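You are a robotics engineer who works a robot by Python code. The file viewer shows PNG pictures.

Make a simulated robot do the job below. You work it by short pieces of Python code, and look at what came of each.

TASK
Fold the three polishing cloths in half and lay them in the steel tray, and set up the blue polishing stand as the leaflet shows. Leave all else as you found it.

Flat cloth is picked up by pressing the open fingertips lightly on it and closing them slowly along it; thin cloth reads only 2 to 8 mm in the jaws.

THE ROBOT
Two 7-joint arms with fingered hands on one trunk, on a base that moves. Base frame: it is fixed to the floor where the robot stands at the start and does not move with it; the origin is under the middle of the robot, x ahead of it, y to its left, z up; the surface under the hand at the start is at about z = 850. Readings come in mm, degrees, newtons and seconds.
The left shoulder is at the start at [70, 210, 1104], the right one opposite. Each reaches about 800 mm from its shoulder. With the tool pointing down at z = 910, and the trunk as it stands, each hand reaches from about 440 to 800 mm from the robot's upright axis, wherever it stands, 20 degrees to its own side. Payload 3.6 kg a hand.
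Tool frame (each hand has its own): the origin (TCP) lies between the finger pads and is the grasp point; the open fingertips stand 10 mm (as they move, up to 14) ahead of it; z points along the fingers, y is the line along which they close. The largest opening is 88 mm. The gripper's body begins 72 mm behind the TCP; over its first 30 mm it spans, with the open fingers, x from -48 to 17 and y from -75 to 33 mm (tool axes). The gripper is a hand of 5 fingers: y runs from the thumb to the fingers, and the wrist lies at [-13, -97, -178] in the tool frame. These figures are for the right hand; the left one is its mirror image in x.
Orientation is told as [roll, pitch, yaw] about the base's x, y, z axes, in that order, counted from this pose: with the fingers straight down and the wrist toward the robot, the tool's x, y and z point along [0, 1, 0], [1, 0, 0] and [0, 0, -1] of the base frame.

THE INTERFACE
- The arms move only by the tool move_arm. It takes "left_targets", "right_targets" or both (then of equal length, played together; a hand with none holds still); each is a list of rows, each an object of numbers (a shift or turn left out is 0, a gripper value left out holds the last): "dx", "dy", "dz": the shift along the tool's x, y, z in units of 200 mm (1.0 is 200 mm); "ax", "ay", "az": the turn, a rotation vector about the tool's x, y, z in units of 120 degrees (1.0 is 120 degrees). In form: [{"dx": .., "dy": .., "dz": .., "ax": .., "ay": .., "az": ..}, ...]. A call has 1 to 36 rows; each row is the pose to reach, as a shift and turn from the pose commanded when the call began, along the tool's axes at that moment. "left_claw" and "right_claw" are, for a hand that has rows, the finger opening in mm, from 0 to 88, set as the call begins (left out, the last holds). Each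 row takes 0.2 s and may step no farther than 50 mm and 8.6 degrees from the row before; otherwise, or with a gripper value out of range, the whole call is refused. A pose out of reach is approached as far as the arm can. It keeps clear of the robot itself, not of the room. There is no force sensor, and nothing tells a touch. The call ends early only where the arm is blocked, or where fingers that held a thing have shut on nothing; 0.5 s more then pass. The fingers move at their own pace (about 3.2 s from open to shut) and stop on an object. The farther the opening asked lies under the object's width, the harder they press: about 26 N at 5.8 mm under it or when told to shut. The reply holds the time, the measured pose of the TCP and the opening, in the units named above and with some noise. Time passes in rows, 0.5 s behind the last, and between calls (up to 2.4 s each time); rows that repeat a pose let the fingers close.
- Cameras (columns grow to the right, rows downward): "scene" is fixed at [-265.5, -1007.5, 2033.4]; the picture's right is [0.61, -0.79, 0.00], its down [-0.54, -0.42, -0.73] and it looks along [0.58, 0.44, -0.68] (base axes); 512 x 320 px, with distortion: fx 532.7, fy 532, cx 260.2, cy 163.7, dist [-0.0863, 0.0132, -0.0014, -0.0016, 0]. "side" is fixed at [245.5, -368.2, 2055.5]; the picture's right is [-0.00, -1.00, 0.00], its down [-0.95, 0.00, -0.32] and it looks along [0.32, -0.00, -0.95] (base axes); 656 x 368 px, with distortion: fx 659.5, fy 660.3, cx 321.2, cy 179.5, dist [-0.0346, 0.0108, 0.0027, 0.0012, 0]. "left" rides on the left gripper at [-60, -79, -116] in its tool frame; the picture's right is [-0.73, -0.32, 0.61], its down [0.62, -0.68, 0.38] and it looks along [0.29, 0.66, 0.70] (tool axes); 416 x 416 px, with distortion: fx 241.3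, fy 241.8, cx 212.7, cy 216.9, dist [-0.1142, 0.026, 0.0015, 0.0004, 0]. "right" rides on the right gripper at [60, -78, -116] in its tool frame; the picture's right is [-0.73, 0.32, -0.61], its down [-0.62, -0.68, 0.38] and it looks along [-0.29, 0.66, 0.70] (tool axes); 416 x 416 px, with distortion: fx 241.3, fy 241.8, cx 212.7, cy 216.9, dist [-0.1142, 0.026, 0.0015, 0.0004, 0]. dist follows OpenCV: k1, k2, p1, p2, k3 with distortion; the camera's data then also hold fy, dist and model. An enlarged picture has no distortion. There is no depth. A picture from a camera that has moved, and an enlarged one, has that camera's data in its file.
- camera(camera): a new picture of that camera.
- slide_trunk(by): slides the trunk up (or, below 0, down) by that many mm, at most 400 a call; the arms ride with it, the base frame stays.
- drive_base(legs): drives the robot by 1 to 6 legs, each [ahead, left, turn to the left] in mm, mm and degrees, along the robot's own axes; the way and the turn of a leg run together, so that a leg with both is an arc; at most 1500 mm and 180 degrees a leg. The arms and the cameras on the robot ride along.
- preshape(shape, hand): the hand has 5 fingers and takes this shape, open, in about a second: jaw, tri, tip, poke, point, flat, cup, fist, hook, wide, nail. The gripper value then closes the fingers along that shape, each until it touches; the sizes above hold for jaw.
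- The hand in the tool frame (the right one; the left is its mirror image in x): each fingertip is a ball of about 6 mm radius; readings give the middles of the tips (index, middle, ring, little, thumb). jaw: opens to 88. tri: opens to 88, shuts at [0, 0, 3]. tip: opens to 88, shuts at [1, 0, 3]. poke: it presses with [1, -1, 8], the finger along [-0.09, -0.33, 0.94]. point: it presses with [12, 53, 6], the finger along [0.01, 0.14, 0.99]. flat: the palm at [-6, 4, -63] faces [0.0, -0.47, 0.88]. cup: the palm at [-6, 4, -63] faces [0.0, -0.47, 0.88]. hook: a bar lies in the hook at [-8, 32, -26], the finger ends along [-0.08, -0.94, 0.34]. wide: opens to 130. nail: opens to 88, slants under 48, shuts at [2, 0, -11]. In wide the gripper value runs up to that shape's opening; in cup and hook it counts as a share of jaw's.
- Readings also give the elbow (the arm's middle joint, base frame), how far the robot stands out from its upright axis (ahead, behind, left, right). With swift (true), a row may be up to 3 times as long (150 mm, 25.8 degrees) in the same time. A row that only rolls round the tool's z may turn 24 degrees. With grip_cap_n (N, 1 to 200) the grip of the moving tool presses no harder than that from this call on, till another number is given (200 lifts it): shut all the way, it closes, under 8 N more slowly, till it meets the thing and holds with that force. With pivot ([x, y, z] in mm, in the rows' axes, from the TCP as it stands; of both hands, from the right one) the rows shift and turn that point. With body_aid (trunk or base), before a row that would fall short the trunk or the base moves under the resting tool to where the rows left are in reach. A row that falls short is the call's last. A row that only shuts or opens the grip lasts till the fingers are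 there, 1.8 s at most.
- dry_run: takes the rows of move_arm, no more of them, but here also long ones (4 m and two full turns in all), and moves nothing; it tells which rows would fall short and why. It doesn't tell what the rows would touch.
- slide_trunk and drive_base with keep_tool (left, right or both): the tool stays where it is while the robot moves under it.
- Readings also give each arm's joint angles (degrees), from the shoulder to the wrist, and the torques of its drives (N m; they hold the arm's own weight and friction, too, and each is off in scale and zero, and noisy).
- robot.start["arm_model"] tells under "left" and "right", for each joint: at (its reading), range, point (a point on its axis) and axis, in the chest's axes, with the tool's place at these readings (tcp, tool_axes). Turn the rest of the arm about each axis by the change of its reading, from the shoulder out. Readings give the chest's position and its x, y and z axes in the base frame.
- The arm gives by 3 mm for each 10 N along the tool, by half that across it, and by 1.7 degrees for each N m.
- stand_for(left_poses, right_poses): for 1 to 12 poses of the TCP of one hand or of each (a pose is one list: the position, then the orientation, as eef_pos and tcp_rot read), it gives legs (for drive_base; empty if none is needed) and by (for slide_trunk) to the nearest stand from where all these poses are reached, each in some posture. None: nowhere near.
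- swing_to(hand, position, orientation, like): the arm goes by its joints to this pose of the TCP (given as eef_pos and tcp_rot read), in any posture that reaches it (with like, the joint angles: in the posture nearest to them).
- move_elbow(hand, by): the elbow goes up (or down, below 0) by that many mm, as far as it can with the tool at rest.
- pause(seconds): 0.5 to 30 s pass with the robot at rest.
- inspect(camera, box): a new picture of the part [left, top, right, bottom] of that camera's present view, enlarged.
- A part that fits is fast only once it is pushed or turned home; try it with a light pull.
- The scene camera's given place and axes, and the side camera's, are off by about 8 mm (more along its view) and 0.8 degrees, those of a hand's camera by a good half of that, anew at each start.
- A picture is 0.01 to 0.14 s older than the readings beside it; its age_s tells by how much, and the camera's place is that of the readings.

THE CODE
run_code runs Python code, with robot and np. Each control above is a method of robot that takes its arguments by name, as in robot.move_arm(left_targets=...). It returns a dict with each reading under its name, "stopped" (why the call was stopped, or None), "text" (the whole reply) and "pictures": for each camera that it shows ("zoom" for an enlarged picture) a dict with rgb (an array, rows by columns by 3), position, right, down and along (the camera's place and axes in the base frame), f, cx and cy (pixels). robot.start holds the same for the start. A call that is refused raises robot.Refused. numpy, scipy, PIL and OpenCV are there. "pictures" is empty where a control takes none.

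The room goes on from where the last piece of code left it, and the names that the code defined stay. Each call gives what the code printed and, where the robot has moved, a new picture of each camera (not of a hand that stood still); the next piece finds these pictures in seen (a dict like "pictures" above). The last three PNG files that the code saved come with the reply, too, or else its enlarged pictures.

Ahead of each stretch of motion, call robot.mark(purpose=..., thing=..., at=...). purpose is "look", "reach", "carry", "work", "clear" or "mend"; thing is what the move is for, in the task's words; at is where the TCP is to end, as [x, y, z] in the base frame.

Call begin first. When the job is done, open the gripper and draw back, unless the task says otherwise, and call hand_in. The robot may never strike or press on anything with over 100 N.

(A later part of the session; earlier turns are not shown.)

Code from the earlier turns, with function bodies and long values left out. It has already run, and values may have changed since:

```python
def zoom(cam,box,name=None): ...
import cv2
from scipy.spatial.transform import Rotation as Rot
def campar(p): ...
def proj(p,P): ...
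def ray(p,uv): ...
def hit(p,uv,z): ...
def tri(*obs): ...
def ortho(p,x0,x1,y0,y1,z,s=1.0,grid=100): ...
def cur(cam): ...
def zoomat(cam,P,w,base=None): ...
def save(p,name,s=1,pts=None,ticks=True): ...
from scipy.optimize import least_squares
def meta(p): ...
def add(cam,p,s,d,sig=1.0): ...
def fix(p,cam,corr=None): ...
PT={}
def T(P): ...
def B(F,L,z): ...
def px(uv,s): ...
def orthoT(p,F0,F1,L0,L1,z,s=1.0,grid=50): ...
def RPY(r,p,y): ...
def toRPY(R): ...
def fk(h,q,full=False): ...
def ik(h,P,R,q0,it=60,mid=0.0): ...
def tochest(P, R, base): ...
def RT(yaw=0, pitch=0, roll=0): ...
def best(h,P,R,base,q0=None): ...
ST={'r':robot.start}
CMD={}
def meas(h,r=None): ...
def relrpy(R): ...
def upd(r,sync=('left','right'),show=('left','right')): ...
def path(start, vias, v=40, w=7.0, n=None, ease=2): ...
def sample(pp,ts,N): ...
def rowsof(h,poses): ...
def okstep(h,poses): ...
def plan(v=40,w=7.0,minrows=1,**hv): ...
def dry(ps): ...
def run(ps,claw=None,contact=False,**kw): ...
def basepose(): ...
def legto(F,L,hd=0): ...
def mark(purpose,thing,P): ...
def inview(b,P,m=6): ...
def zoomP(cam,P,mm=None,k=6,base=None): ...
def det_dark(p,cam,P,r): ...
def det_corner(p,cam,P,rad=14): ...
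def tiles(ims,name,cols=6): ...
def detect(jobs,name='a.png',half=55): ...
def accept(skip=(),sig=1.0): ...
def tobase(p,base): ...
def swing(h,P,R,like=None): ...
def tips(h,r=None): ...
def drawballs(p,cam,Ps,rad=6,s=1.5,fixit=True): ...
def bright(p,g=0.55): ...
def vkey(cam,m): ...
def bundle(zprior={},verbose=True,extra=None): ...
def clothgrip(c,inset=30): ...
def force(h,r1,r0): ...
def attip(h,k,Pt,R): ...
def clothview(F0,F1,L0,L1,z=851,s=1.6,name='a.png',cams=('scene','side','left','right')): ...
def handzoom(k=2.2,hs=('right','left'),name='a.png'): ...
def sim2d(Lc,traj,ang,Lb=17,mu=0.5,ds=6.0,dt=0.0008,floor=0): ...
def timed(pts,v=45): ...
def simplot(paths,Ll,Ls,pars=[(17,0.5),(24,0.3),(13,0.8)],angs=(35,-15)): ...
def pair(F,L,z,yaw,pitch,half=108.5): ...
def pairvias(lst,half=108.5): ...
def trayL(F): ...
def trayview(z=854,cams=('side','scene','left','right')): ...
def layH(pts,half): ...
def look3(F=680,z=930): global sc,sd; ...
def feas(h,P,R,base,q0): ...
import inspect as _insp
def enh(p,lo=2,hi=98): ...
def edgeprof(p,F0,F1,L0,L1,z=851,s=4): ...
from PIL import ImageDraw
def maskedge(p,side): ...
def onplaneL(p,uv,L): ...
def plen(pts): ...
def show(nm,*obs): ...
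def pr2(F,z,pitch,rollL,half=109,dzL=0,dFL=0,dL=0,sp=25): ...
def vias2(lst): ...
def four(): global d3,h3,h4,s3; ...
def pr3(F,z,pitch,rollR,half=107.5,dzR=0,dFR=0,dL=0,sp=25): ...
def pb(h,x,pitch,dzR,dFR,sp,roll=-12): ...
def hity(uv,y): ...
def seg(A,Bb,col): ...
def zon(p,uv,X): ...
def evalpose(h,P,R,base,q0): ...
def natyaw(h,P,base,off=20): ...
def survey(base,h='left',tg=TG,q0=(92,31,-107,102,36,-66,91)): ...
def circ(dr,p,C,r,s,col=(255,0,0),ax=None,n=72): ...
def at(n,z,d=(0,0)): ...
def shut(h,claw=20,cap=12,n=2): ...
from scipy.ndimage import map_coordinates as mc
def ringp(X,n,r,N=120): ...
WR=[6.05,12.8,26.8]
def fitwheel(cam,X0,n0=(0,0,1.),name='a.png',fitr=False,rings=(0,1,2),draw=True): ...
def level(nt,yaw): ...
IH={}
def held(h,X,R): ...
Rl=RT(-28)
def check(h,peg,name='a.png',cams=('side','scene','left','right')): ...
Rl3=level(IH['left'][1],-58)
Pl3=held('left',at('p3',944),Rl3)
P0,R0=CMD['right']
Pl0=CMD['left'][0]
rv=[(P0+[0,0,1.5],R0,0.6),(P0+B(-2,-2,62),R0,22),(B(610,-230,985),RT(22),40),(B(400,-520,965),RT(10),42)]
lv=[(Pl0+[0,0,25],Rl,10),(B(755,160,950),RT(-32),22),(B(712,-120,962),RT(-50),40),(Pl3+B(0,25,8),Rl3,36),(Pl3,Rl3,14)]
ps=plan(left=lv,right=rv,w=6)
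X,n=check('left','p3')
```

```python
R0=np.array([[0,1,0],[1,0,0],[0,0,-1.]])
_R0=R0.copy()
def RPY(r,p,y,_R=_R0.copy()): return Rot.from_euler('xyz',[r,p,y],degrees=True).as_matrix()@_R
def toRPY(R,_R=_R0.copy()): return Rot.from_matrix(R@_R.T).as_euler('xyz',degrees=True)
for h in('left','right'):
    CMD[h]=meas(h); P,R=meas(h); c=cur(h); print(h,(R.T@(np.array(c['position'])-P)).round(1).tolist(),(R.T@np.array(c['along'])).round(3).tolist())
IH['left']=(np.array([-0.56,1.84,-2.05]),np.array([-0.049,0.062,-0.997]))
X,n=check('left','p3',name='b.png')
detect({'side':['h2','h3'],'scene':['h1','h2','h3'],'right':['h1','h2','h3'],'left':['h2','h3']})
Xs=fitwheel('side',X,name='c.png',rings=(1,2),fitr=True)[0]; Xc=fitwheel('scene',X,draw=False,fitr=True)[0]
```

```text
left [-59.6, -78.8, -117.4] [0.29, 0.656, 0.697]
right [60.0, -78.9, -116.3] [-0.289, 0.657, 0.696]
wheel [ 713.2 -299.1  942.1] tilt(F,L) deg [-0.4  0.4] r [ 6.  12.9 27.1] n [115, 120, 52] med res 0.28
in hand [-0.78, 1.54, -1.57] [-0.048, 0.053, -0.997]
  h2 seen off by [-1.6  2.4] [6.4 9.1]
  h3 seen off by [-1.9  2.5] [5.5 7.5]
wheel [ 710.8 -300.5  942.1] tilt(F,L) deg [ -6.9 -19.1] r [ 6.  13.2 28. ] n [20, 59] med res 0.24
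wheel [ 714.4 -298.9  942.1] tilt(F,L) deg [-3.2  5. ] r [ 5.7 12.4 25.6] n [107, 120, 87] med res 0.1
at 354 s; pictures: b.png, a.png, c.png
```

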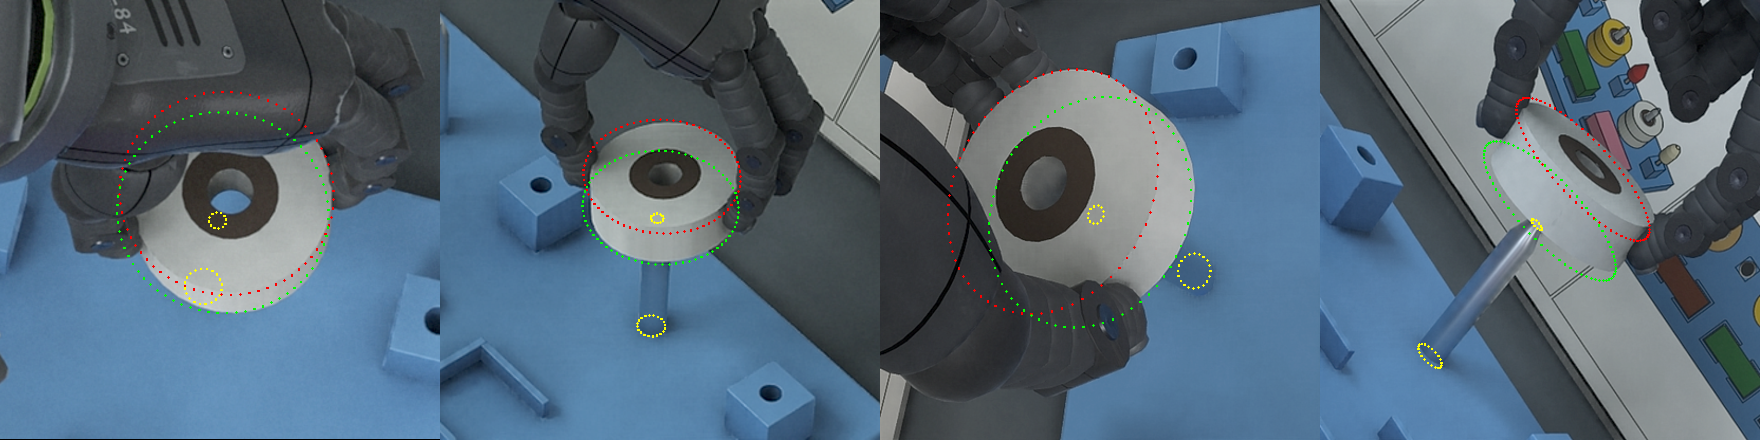

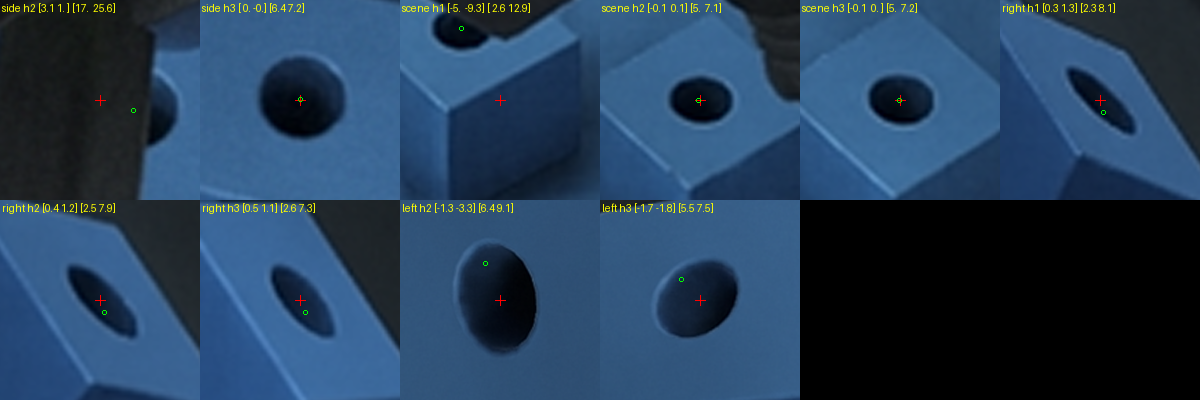

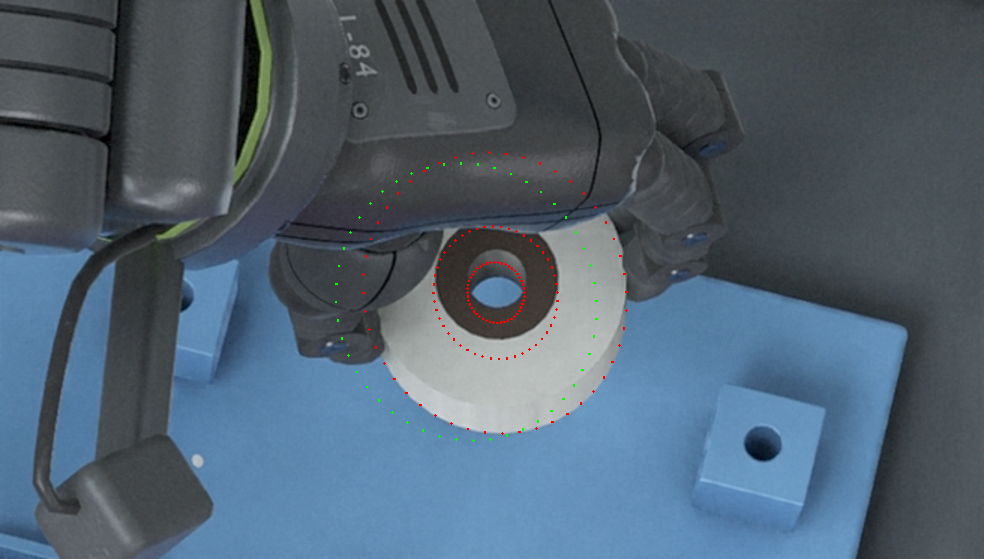

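```python
def fitheld(h,cam,X0,name=None,rings=(1,2),zw=0.3,tw=0.5,sq0=0.95):
    P,R=meas(h)
    p0=zoomP(cam,X0,mm=75); p=fix(p0,cam)
    g=cv2.GaussianBlur(p['rgb'].astype(np.float32),(0,0),0.8).sum(2)
    sc=p['f']/((X0-p['position'])@p['along']); a=np.linspace(0,2*np.pi,120,endpoint=False)
    def rg(x,k,dz=0):
        Rw=R@Rot.from_rotvec(np.radians([x[3],x[4],0])).as_matrix()
        return x[:3]+np.c_[WR[k]*x[5]*np.cos(a),WR[k]*x[6]*np.sin(a),np.full(120,dz)]@Rw.T
    x=np.r_[X0,0,0,1,sq0]
    for it,w in enumerate((3.0,2.0,1.2,0.7,0.5)):
        E=[]
        for k in (rings if it>0 else (1,)):
            U=proj(p,rg(x,k)); tg=np.roll(U,-1,0)-np.roll(U,1,0); nn=np.c_[tg[:,1],-tg[:,0]]; nn/=np.linalg.norm(nn,axis=1)[:,None]
            nn*=np.sign(((U-U.mean(0))*nn).sum(1))[:,None]
            t=np.arange(-w*sc,w*sc,0.25); S=U[:,None]+t[None,:,None]*nn[:,None]
            I=mc(g,[S[...,1],S[...,0]],order=1,mode='nearest'); G=np.gradient(I,axis=1)*4
            G=G if k==1 else -G
            j=G.argmax(1); ok=(G.max(1)>6)&(j>0)&(j<len(t)-1)
            E.append((k,S[np.arange(len(U)),j],nn,ok))
        def res(y):
            r=[(((proj(p,rg(y,k))-e)*nn).sum(1))[ok] for k,e,nn,ok in E]
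            r.append([(y[2]-X0[2])*zw,y[3]*tw,y[4]*tw,(y[5]-1)*(100 if it<2 else 20),(y[6]-sq0)*(100 if it<2 else 5)]); return np.concatenate(r)
        s=least_squares(res,x,loss='cauchy',f_scale=0.8 if it>2 else 3); x=s.x
    im=save(bright(p,0.7),None,1.2); dr=ImageDraw.Draw(im)
    for k,dz,col in((0,0,'red'),(1,0,'red'),(2,0,'red'),(2,15.6,'lime')):
        for u,v in ((proj(p,rg(x,k,dz))+0.5)*1.2-0.5)[::2]: dr.ellipse([u-.8,v-.8,u+.8,v+.8],fill=col)
    if name: im.save(name)
    print(cam,'wheel',T(x[:3]).round(1),'in hand',(R.T@(x[:3]-P)).round(1),'tilt',x[3:5].round(1),'scale',x[5:].round(3).tolist(),[int(e[3].sum()) for e in E],np.median(np.abs(s.fun)).round(2))
    return x,p,im
P,R=meas('left'); X0=P+R@np.array([0,0,-3.4])
o=[fitheld('left','left',X0),fitheld('left','scene',X0+B(1.5,-1.5,0),zw=5),fitheld('left','side',X0+B(1.5,-2,0),rings=(1,),zw=5,tw=3)]
tiles([x[2] for x in o],'a.png',2)
Xt,e=tri(*[(p,proj(p,x[:3])) for x,p,_ in o[1:]]); print('fixed cams',T(Xt),e,'peg',T(PT['p3']))
```

```text
left wheel [ 712.1 -298.5  943.6] in hand [-1.5  0.5 -3.1] tilt [0.7 1.7] scale [0.994, 0.954] [120, 51] 0.24
scene wheel [ 713.2 -300.   943.8] in hand [-1.3  2.4 -3.2] tilt [-1.5 -0.5] scale [1.001, 0.945] [119, 85] 0.17
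side wheel [ 713.3 -299.9  943.8] in hand [-1.2  2.3 -3.2] tilt [-4.8  0. ] scale [0.998, 0.938] [99] 0.15
fixed cams [ 713.3 -299.9  943.6] [0.0, 0.0] peg [ 712.9 -298.4  920.4]
at 354 s; pictures: a.png
```

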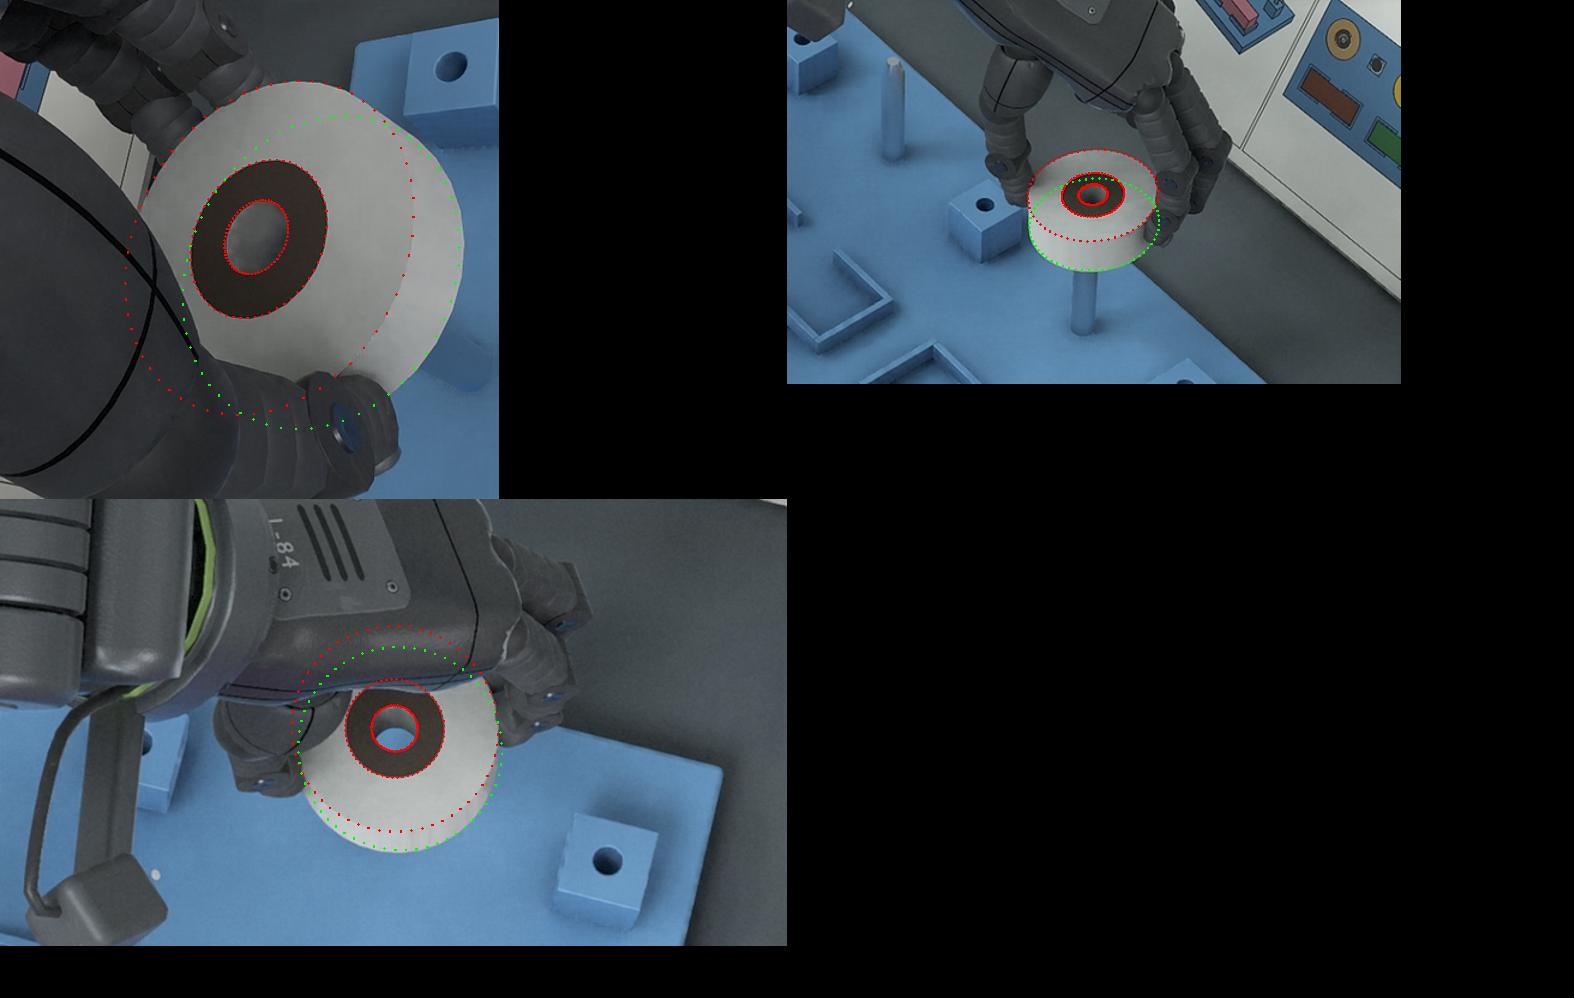

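```python
PT['p3']=B(712.7,-298.2,920.3)
IH['left']=(np.array([-1.2,2.3,-3.2]),np.array([0,0,-1.]))
def thread(h,peg,Rw,ztop):
    v=[(held(h,at(peg,938.5),Rw),Rw,5),(held(h,at(peg,926),Rw),Rw,6),(held(h,at(peg,ztop+7),Rw),Rw,14),(held(h,at(peg,ztop),Rw),Rw,6)]
    return plan(w=4,**{h:v})
Rw=RT(-58); ps=thread('left','p3',Rw,880.4)
print([T(x[0]).round(1).tolist() for x in ps['left']])
d=dry(ps)
if 'every row' in d['text']:
    r0=ST['r']; r=run(ps,contact=True); print(force('left',r,r0).round(1),r['left_fingertips'])
    ims=[]
    for c in ('side','scene','left'):
        p=zoomP(c,at('p3',885),mm=120); im=save(bright(p,0.7),None,480/p['rgb'].shape[0]); w=im.width; ims.append(im.crop(((w-480)//2,0,(w+480)//2,480)))
    tiles(ims,'a.png',3)
```

```text
[[712.8, -296.5, 938.2], [712.5, -295.6, 933.9], [712.5, -295.6, 929.2], [712.5, -295.6, 923.1], [712.5, -295.6, 912.1], [712.5, -295.6, 897.3], [712.5, -295.6, 885.3], [712.5, -295.6, 879.4], [712.5, -295.6, 877.2]]
rows 9 ['every row is in reach']
  err left [-0.3  0.6  0.6]
t 356.5 stopped None base [210.4  22.3] -9.8 chest 1187.3
  left [ 712.2 -295.   877.8] ypr [-57.9  -0.2   0.1] open 43.5 q [74.0, -15.0, -93.0, 49.0, 64.0, -46.0, 24.0] elb [ 569.   66. 1109.] tq [9.65, -4.27, 5.86, 0.7, -0.22, 0.72, 0.04]
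  >> ["left joints allow a turn about the tool's z of: [30.0, -30.0]"]
[-0.7  4.2  3.7] [[-7.4, 28.7, 2.5], [6.8, 27.6, 3.3], [20.6, -4.6, -54.9], [30.7, -4.0, -59.6], [-1.3, -28.6, 2.9]]
at 356 s; pictures: scene, left, side, a.png
```

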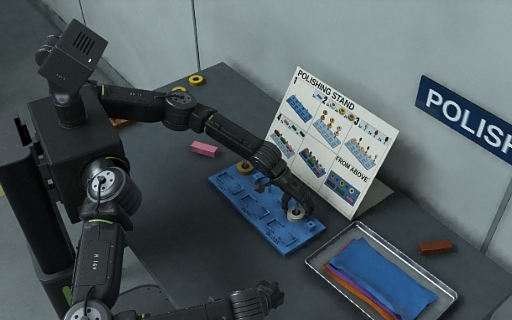

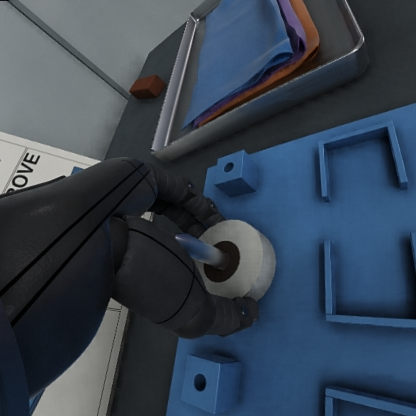

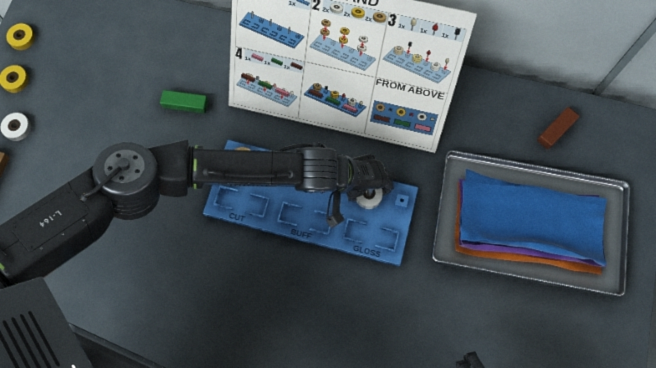

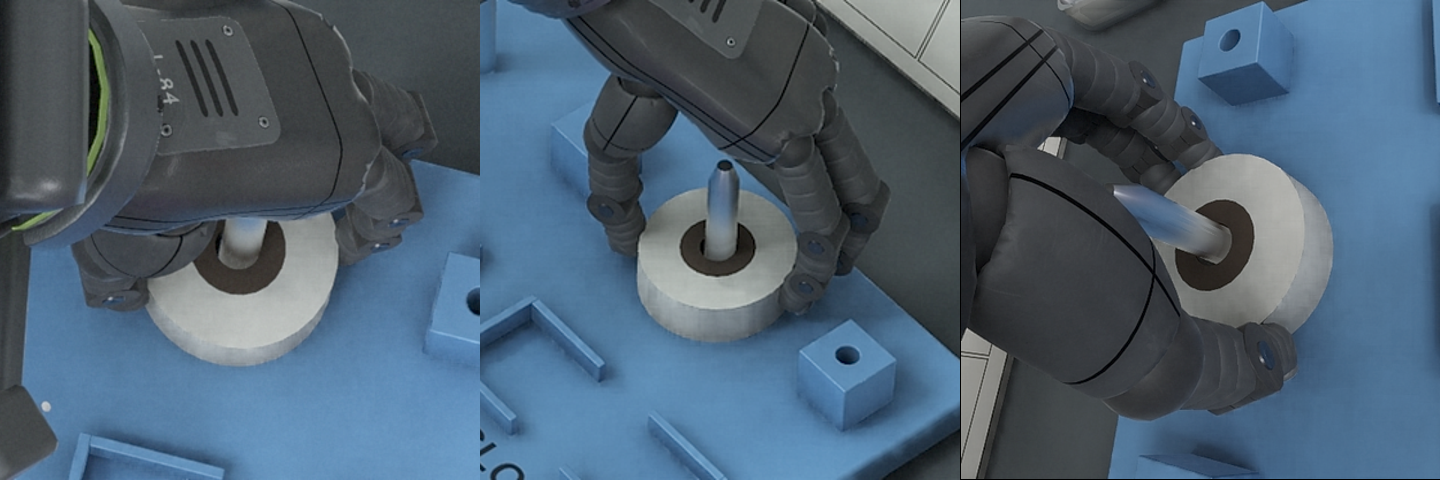

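```python
OFFL=B(-1.6,0.8,0)
def leave(h,up=62):
    P,R=CMD[h]; return [(P+[0,0,1.2],R,0.55),(P+[0,0,up],R,22)]
def fetchwheel(n,yaw,mids,thing,up=62):
    Rg=RT(yaw); Pg=at(n,861.6)+OFFL
    v=leave('left',up)+mids+[(Pg+[0,0,42],Rg,28),(Pg+[0,0,8],Rg,16),(Pg,Rg,8)]
    ps=plan(left=v,v=44,w=7); d=dry(ps)
    if 'every row' not in d['text']: return None
    mark('reach',thing,Pg); r=run(ps,claw=67,contact=True)
    if r['stopped'] or np.linalg.norm(meas('left')[0]-Pg)>3.5: print('OFF'); return None
    X,nn=fitwheel('left',PT[n]+OFFL,name='a.png'); off=Rg.T@(X-meas('left')[0]); print('wheel in tool',off.round(1))
    if abs(off[0])>3.5 or abs(off[1])>5: return None
    r=shut('left',30,9); print(r['left_fingertips'])
    return r
r=fetchwheel('w2',-42,[(B(706,-200,965),RT(-55)),(B(698,120,975),RT(-46)),(B(695,370,945),RT(-42))],'white polishing wheel')
```

```text
rows 30 ['every row is in reach']
  err left [0.1 0.4 0.6]
t 364.6 stopped None base [210.4  22.3] -9.8 chest 1186.8
  left [692.4 418.8 862.2] ypr [-42.    0.1   0. ] open 68.2 q [70.0, 94.0, -99.0, 96.0, 121.0, -33.0, -53.0] elb [ 373.  521. 1180.] tq [4.45, 2.76, 8.06, 0.01, 0.15, 0.48, 0.03]
  >> ["left joints allow a turn about the tool's z of: [70.0, -10.0]"]
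wheel [691.  417.  865.8] tilt(F,L) deg [ 0.3 -0.2] r [ 6.  13.  27.1] n [103, 120, 82] med res 0.22
wheel in tool [-2.2  0.2 -3.6]
  err left [0.7 0.5 1.2]
t 366.3 stopped None base [210.4  22.3] -9.8 chest 1186.8
  left [692.9 418.9 862.8] ypr [-42.    0.1   0. ] open 42.8 q [70.0, 94.0, -99.0, 96.0, 121.0, -33.0, -53.0] elb [ 373.  521. 1180.] tq [3.89, 2.98, 7.75, 0.15, 0.29, 0.63, 0.02]
  >> ["left joints allow a turn about the tool's z of: [70.0, -10.0]"]
[[-6.8, 27.0, 4.3], [7.2, 25.6, 3.0], [21.1, -5.6, -51.6], [30.3, -6.7, -56.1], [-0.4, -30.5, 2.9]]
at 366 s; pictures: scene, left, side, a.png
```

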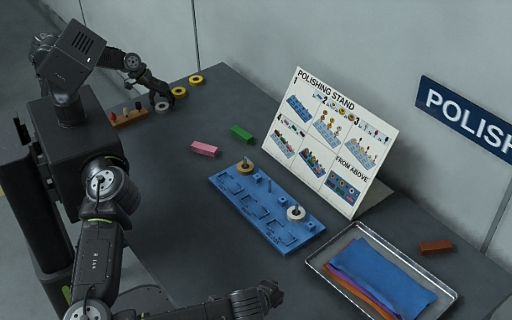

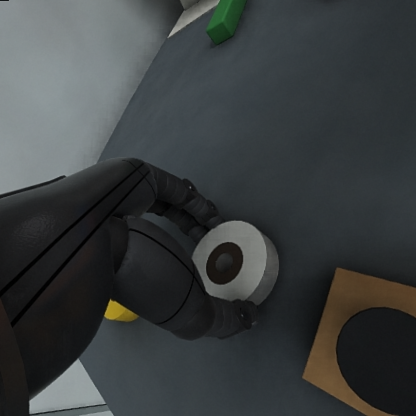

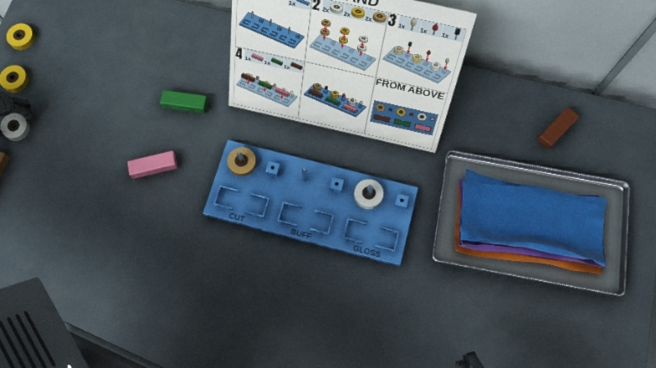

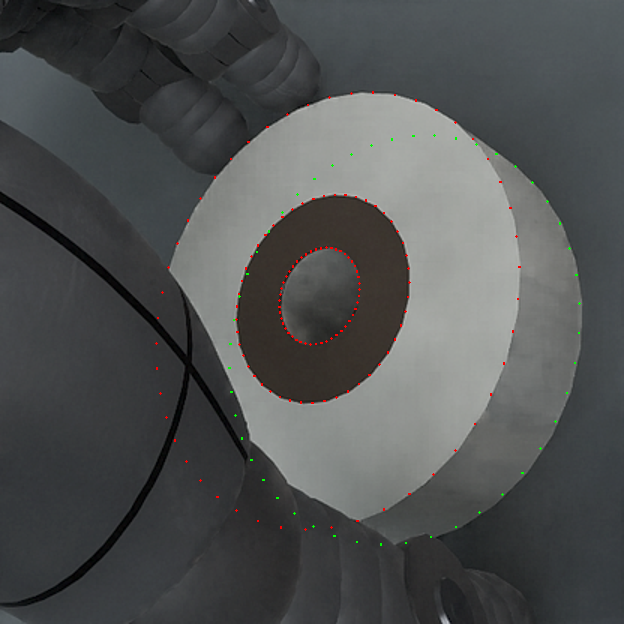

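```python
def carrywheel(peg,yaw,mids,thing,ztop):
    P,R=meas('left'); x,_,_=fitheld('left','left',P+R@np.array([-1,0.5,-3.3])); ih=R.T@(x[:3]-P)
    CY=np.array([0.3,1.4,0]); IH['left']=(ih+CY,np.array([0,0,-1.]))
    Rw=RT(yaw); Ph=held('left',at(peg,944),Rw); Pc,Rc=CMD['left']
    d=mids[-1][0]-Ph; d[2]=0; d/=np.linalg.norm(d)
    v=[(Pc+[0,0,22],Rc,11)]+mids+[(Ph+d*26+[0,0,8],Rw,34),(Ph,Rw,14)]
    ps=plan(left=v,v=44,w=7); dd=dry(ps)
    if 'every row' not in dd['text']: return None
    mark('carry',thing,held('left',at(peg,ztop),Rw)); r=run(ps)
    return checkheld(peg)
def checkheld(peg):
    P,R=meas('left'); X0=P+R@IH['left'][0]
    o=[fitheld('left','left',X0-R@np.array([0.3,1.4,0])),fitheld('left','scene',X0,zw=5),fitheld('left','side',X0,rings=(1,),zw=5,tw=3)]
    ims=[]
    for x,p,im in o:
        w,hh=im.size; ims.append(im.crop(((w-440)//2,(hh-440)//2,(w+440)//2,(hh+440)//2)))
    tiles(ims,'a.png',3)
    Xt,e=tri(*[(p,proj(p,x[:3])) for x,p,_ in o[1:]]); print('fixed cams',T(Xt),e,'peg',T(PT[peg]),'in hand',(R.T@(Xt-P)).round(1))
    return R.T@(Xt-P),o
res_=carrywheel('p3',-58,[(B(696,375,945),RT(-43),26),(B(702,120,972),RT(-48)),(B(710,-140,964),RT(-55))],'white polishing wheel',896)
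```

```text
left wheel [690.  417.8 866.2] in hand [-2.8 -1.5 -3.4] tilt [1.8 1.4] scale [1.001, 0.96] [120, 77] 0.28
rows 25 ['every row is in reach']
  err left [-0.6 -0.1 -0. ]
t 372.6 stopped None base [210.4  22.3] -9.8 chest 1186.9
  left [ 714.3 -297.1  940.6] ypr [-58.   -0.2   0.2] open 42.3 q [79.0, -14.0, -86.0, 54.0, 64.0, -54.0, 24.0] elb [ 578.   71. 1133.] tq [10.46, -2.42, 6.64, 1.26, -0.24, 0.74, 0.01]
  >> ["left joints allow a turn about the tool's z of: [30.0, -40.0]"]
left wheel [ 710.9 -297.4  944.1] in hand [-3.1 -1.6 -3.5] tilt [2.4 1.2] scale [1.002, 0.962] [120, 52] 0.25
scene wheel [ 712.2 -298.9  944. ] in hand [-2.8  0.5 -3.4] tilt [0.6 0. ] scale [1.006, 0.939] [120, 89] 0.18
side wheel [ 711.5 -299.5  944. ] in hand [-3.6  0.6 -3.4] tilt [ 0. -0.] scale [0.947, 0.935] [82] 0.24
fixed cams [ 711.3 -299.6  944.9] [0.2, 0.2] peg [ 712.7 -298.2  920.3] in hand [-3.8  0.6 -4.3]
at 373 s; pictures: scene, left, side, a.png
```

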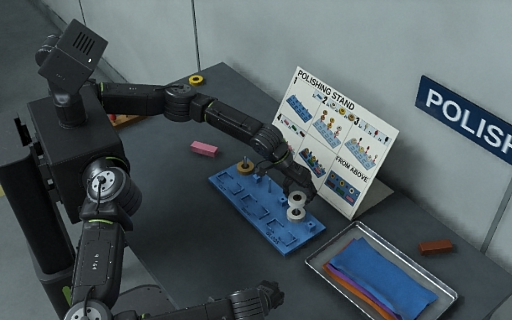

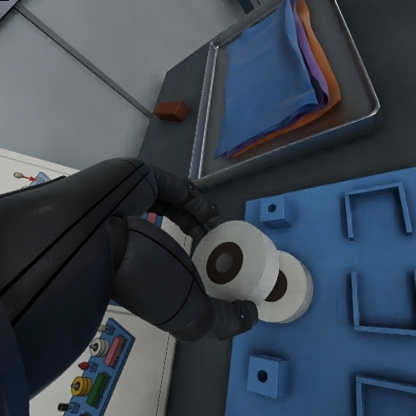

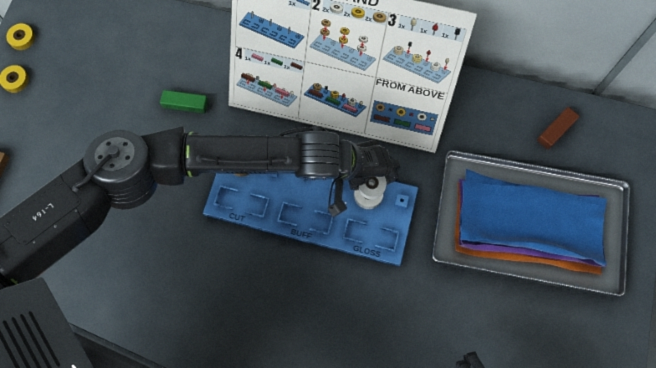

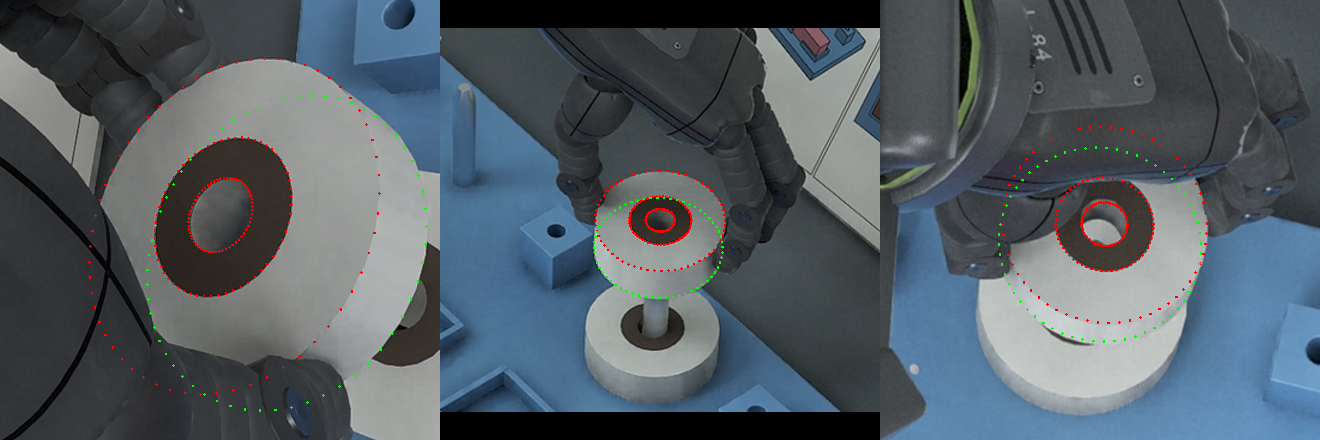

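```python
PT['p3']=B(713.0,-298.5,920.3)
def setdown(peg,yaw,ztop):
    Rw=RT(yaw); ps=thread('left',peg,Rw,ztop); r0=ST['r']; r=run(ps,contact=True); print('force',force('left',r,r0).round(1))
    ims=[]
    for c in ('side','scene','left'):
        p=zoomP(c,at(peg,890),mm=120); im=save(bright(p,0.7),None,440/p['rgb'].shape[0]); w=im.width; ims.append(im.crop(((w-440)//2,0,(w+440)//2,440)))
    tiles(ims,'b.png',3)
    P,R=meas('left'); e=P-CMD['left'][0]
    x,_,_=fitheld('left','scene',P+R@IH['left'][0],zw=0.3,rings=(2,))
    return (not r['stopped']) and np.linalg.norm(e)<2.2
IH['left']=(np.array([-2.8,0.3,-3.4]),np.array([0,0,-1.]))
ok=setdown('p3',-58,896); print(ok)
```

```text
err left [0.3 0.1 1. ]
t 374.7 stopped None base [210.4  22.3] -9.8 chest 1186.9
  left [ 715.5 -296.7  893.6] ypr [-58.1   0.3  -0.2] open 42.4 q [74.0, -15.0, -88.0, 50.0, 61.0, -49.0, 22.0] elb [ 569.   67. 1107.] tq [9.9, -3.72, 5.96, 0.76, -0.16, 0.59, -0.05]
  >> ["left joints allow a turn about the tool's z of: [30.0, -30.0]"]
force [-1.5  3.2  2.7]
scene wheel [ 713.5 -298.4  897. ] in hand [-2.6  0.4 -3.4] tilt [0.1 0.1] scale [1.002, 0.943] [98] 0.21
True
at 375 s; pictures: scene, left, side, b.png
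```

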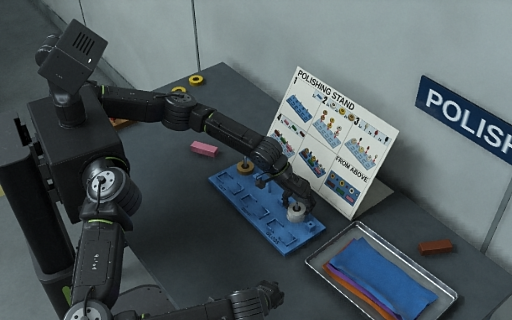

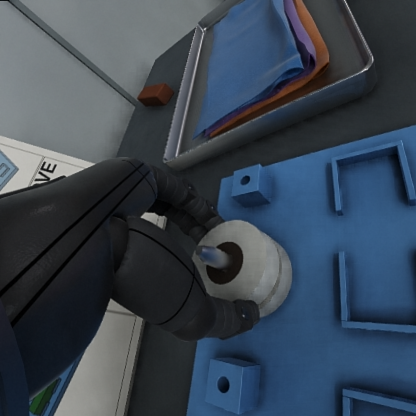

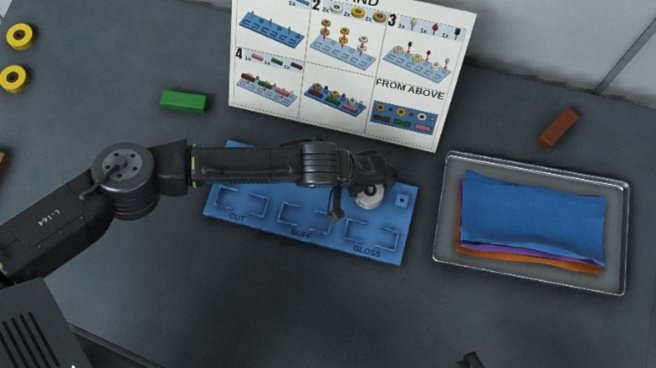

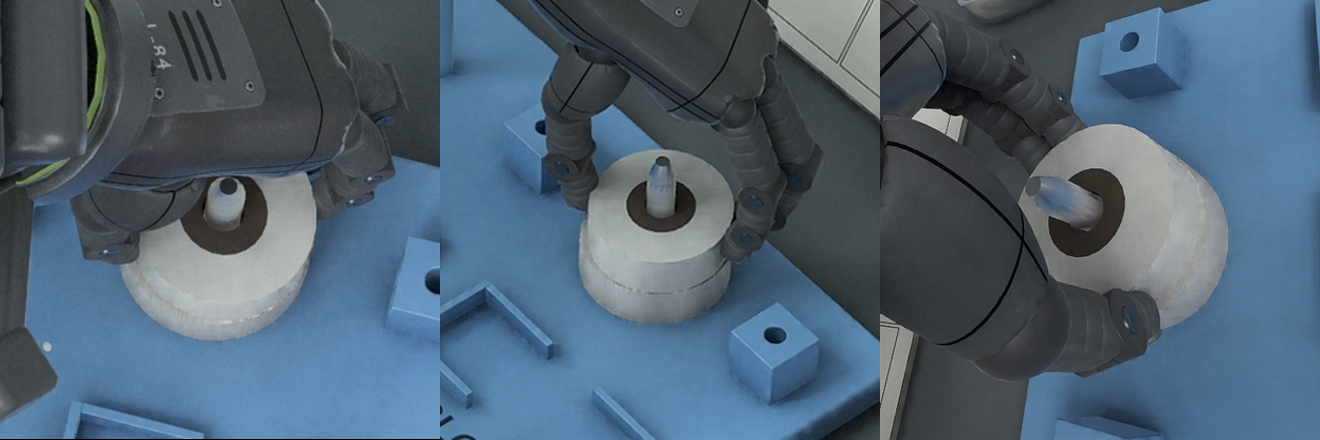

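```python
OFFL=B(-2.4,0,0)
r=fetchwheel('y1',-18,[(B(712,-200,962),RT(-54)),(B(735,120,968),RT(-36)),(B(782,415,935),RT(-20))],'yellow polishing wheel',up=46)
if r is not None and 39<r['left_opening']<50:
    res_=carrywheel('p2',-52,[(B(782,420,935),RT(-20),26),(B(740,170,966),RT(-35)),(B(719,-40,962),RT(-47))],'yellow polishing wheel',880.4)
```

```text
rows 30 ['every row is in reach']
  err left [ 1.3  0.6 -2.6]
t 382.4 stopped None base [210.4  22.3] -9.8 chest 1186.6
  left [792.1 463.  859. ] ypr [-18.   -0.2  -0.1] open 66.9 q [66.0, 80.0, -90.0, 76.0, 107.0, -31.0, -23.0] elb [ 435.  499. 1154.] tq [5.73, 4.11, 7.81, 0.18, 0.08, 0.76, 0.04]
  >> ["left joints allow a turn about the tool's z of: [50.0, 0.0]"]
wheel [790.3 461.4 865.6] tilt(F,L) deg [ 0.4 -0.2] r [ 6.  13.  27.1] n [112, 120, 80] med res 0.19
wheel in tool [-2.1 -1.3 -6.6]
  err left [ 1.6  0.7 -2.7]
t 384.7 stopped None base [210.4  22.3] -9.8 chest 1186.6
  left [792.4 463.1 858.9] ypr [-17.9  -0.2  -0.1] open 42.6 q [66.0, 80.0, -90.0, 76.0, 107.0, -31.0, -23.0] elb [ 435.  499. 1154.] tq [5.93, 3.8, 7.21, 0.54, 0.09, 0.78, 0.05]
  >> ["left joints allow a turn about the tool's z of: [50.0, 0.0]"]
[[-8.1, 26.6, 3.6], [6.8, 26.1, 2.7], [21.6, -4.4, -54.0], [30.7, -4.1, -58.5], [0.3, -28.5, 2.7]]
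left wheel [792.8 461.1 863. ] in hand [-1.8  1.  -4.1] tilt [1.  1.2] scale [1.022, 0.976] [120, 78] 0.29
rows 22 ['every row is in reach']
  err left [ 0.2  0.4 -0.3]
t 390.3 stopped None base [210.4  22.3] -9.8 chest 1187.1
  left [ 716.2 -170.1  939.6] ypr [-52.    0.2  -0.4] open 42.4 q [78.0, 12.0, -87.0, 89.0, 56.0, -59.0, 40.0] elb [ 615.  206. 1125.] tq [10.51, -1.58, 8.82, 1.03, -0.34, 0.72, 0.07]
  >> ["left joints allow a turn about the tool's z of: [80.0, -90.0]"]
left wheel [ 715.  -171.9  944.3] in hand [-2.1  0.7 -4.7] tilt [2.1 0.8] scale [1.012, 0.982] [120, 47] 0.16
scene wheel [ 716.5 -170.7  943.8] in hand [-0.2  0.7 -4.2] tilt [-0.6 -0.4] scale [0.991, 0.943] [120, 79] 0.2
side wheel [ 715.5 -172.2  943.8] in hand [-1.9  1.2 -4.1] tilt [-0.1  0. ] scale [0.996, 0.943] [106] 0.16
fixed cams [ 714.8 -172.5  946. ] [0.1, 0.1] peg [ 716.2 -173.3  920.3] in hand [-2.6  1.1 -6.4]
at 390 s; pictures: scene, left, side, a.png
```

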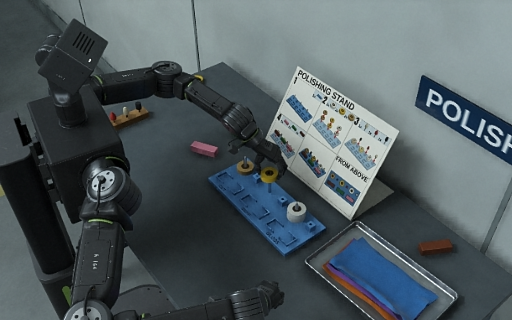

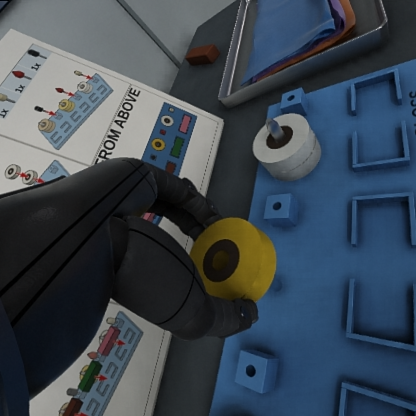

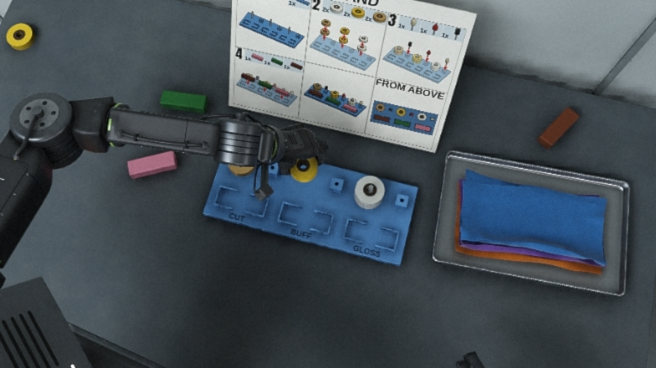

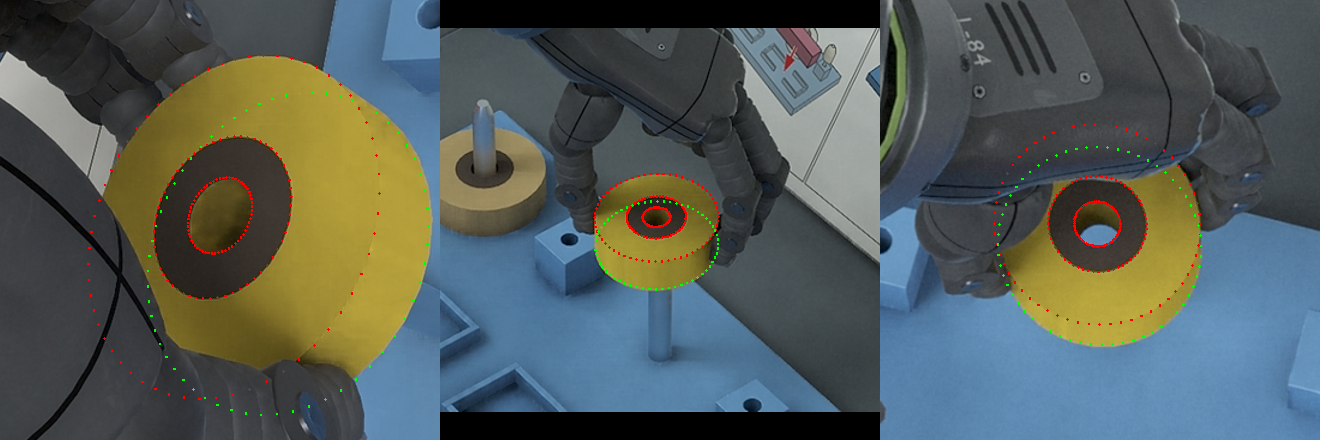

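```python
IH['left']=(np.array([-2.5,1.2,-6.3]),np.array([0,0,-1.]))
PT['p2']=B(716.3,-173.3,920.3)
ok=setdown('p2',-52,881.2); print(ok)
```

```text
err left [ 0.5  0.2 -0. ]
t 392.4 stopped None base [210.4  22.3] -9.8 chest 1186.2
  left [ 718.1 -170.6  874.9] ypr [-52.   -0.    0.1] open 42.4 q [73.0, 11.0, -91.0, 84.0, 50.0, -53.0, 41.0] elb [ 607.  199. 1094.] tq [10.09, -2.91, 8.14, 0.9, -0.39, 0.76, 0.08]
  >> ["left joints allow a turn about the tool's z of: [80.0, -90.0]"]
force [-1.6  3.3  2.7]
scene wheel [ 717.7 -172.6  881.2] in hand [-1.5  1.3 -6.3] tilt [-2.8  0.1] scale [1.01, 0.955] [59] 0.26
True
at 392 s; pictures: scene, left, side, b.png
```

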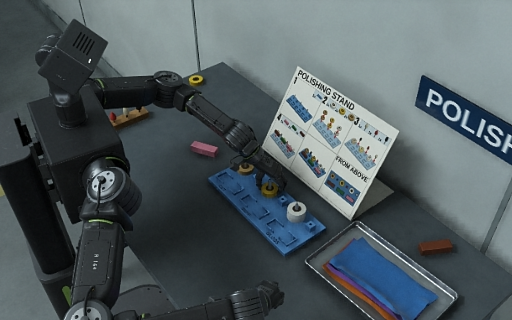

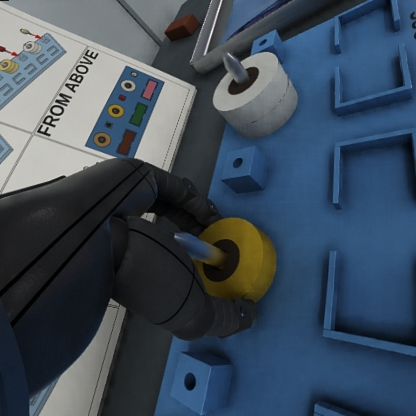

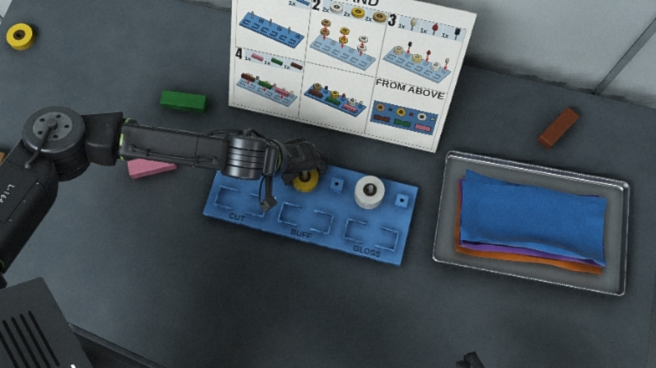

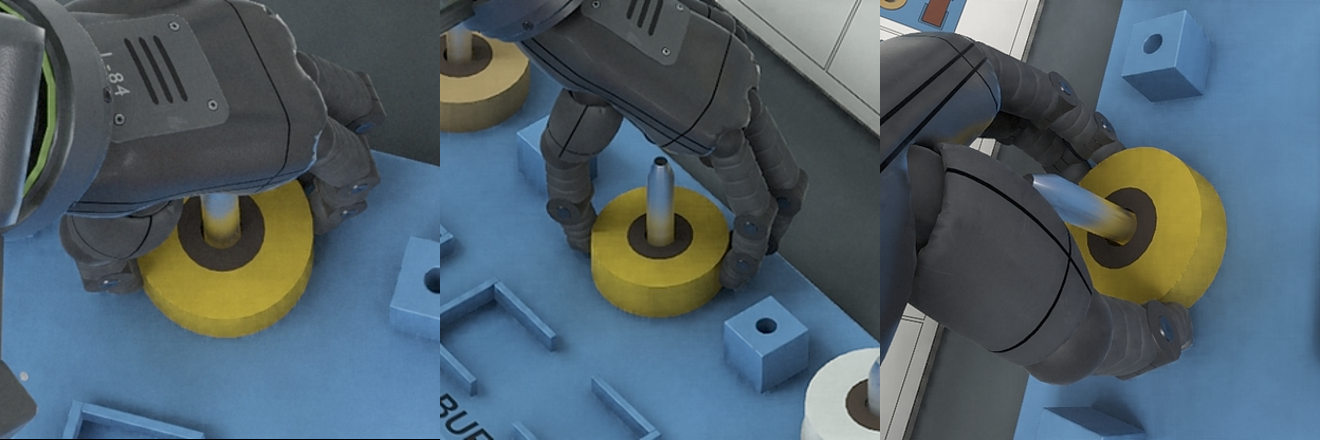

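```python
def fetchwheel(n,yaw,mids,thing,up=62):
    Rg=RT(yaw); Pg=at(n,861.8)+OFFL
    v=leave('left',up)+mids+[(Pg+[0,0,42],Rg,28),(Pg+[0,0,10],Rg,16),(Pg+[0,0,2.5],Rg,8)]
    ps=plan(left=v,v=44,w=7); d=dry(ps)
    if 'every row' not in d['text']: return None
    mark('reach',thing,Pg); r=run(ps,claw=67)
    if r['stopped'] or np.linalg.norm(meas('left')[0]-Pg)>7: print('OFF'); return None
    X,nn=fitwheel('left',PT[n]+OFFL,name='a.png'); off=Rg.T@(X-meas('left')[0]); print('wheel in tool',off.round(1))
    if abs(off[0])>4.5 or abs(off[1])>5: return None
    Pg=X-Rg@np.array([-0.8,0,-3.6])
    r=run({'left':[(Pg,Rg)]*2},claw=30,grip_cap_n=9,contact=True); print(r['left_fingertips'])
    return r
r=fetchwheel('y2',2,[(B(720,-80,962),RT(-46)),(B(762,170,966),RT(-26)),(B(868,440,935),RT(-1))],'yellow polishing wheel',up=66)
if r is not None and 39<r['left_opening']<50:
    res_=carrywheel('p2',-52,[(B(868,445,932),RT(-1),26),(B(772,190,964),RT(-26)),(B(722,-40,962),RT(-46))],'yellow polishing wheel',896)
```

```text
rows 29 ['every row is in reach']
  err left [1.4 0.  2.7]
t 400.2 stopped None base [210.4  22.3] -9.8 chest 1186.0
  left [888.7 486.9 867. ] ypr [1.9 0.1 0.2] open 67.2 q [67.0, 62.0, -81.0, 49.0, 92.0, -37.0, -4.0] elb [ 512.  446. 1124.] tq [8.46, 4.1, 5.88, -0.05, -0.09, 0.9, 0.1]
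  >> ["left joints allow a turn about the tool's z of: [20.0, -80.0]"]
wheel [886.6 485.7 865.8] tilt(F,L) deg [ 0.4 -0.2] r [ 6.  13.  27.1] n [120, 120, 84] med res 0.21
wheel in tool [-1.1 -2.1  1.2]
  err left [-0.  -0.   0.2]
t 401.1 stopped None base [210.4  22.3] -9.8 chest 1186.0
  left [886.5 486.5 862.4] ypr [1.9 0.1 0.2] open 47.5 q [66.0, 62.0, -81.0, 49.0, 92.0, -37.0, -4.0] elb [ 511.  447. 1122.] tq [8.25, 3.65, 6.52, -0.48, 0.11, 0.9, 0.02]
  >> ["left joints allow a turn about the tool's z of: [20.0, 0.0]"]
[[-7.0, 29.9, 3.5], [7.4, 29.2, 3.3], [21.4, -5.3, -48.0], [29.7, -5.6, -52.6], [0.4, -29.7, 2.9]]
left wheel [886.9 485.7 865.8] in hand [-0.8  0.4 -3.4] tilt [2.1 0.8] scale [0.999, 0.999] [120, 70] 0.29
rows 23 ['every row is in reach']
  err left [ 0.2 -1.1 -0.2]
t 406.3 stopped None base [210.4  22.3] -9.8 chest 1187.1
  left [ 715.8 -172.7  940.4] ypr [-51.7   0.1   0.2] open 44.2 q [79.0, 12.0, -88.0, 88.0, 55.0, -60.0, 41.0] elb [ 615.  202. 1128.] tq [10.33, -1.61, 8.67, 1.11, -0.45, 0.82, 0.06]
  >> ["left joints allow a turn about the tool's z of: [80.0, -80.0]"]
left wheel [ 715.5 -172.6  943.8] in hand [-0.1 -0.2 -3.4] tilt [2.7 0. ] scale [1.0, 0.986] [120, 61] 0.21
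scene wheel [ 716.7 -173.7  943.8] in hand [ 0.1  1.4 -3.4] tilt [-0.  -0.4] scale [0.99, 0.941] [120, 100] 0.21
side wheel [ 715.8 -174.3  943.8] in hand [-1.   1.3 -3.4] tilt [-0. -0.] scale [0.917, 0.934] [86] 0.31
fixed cams [ 715.6 -174.6  944.9] [0.3, 0.3] peg [ 716.3 -173.3  920.3] in hand [-1.3  1.4 -4.5]
at 406 s; pictures: scene, left, side, a.png
```

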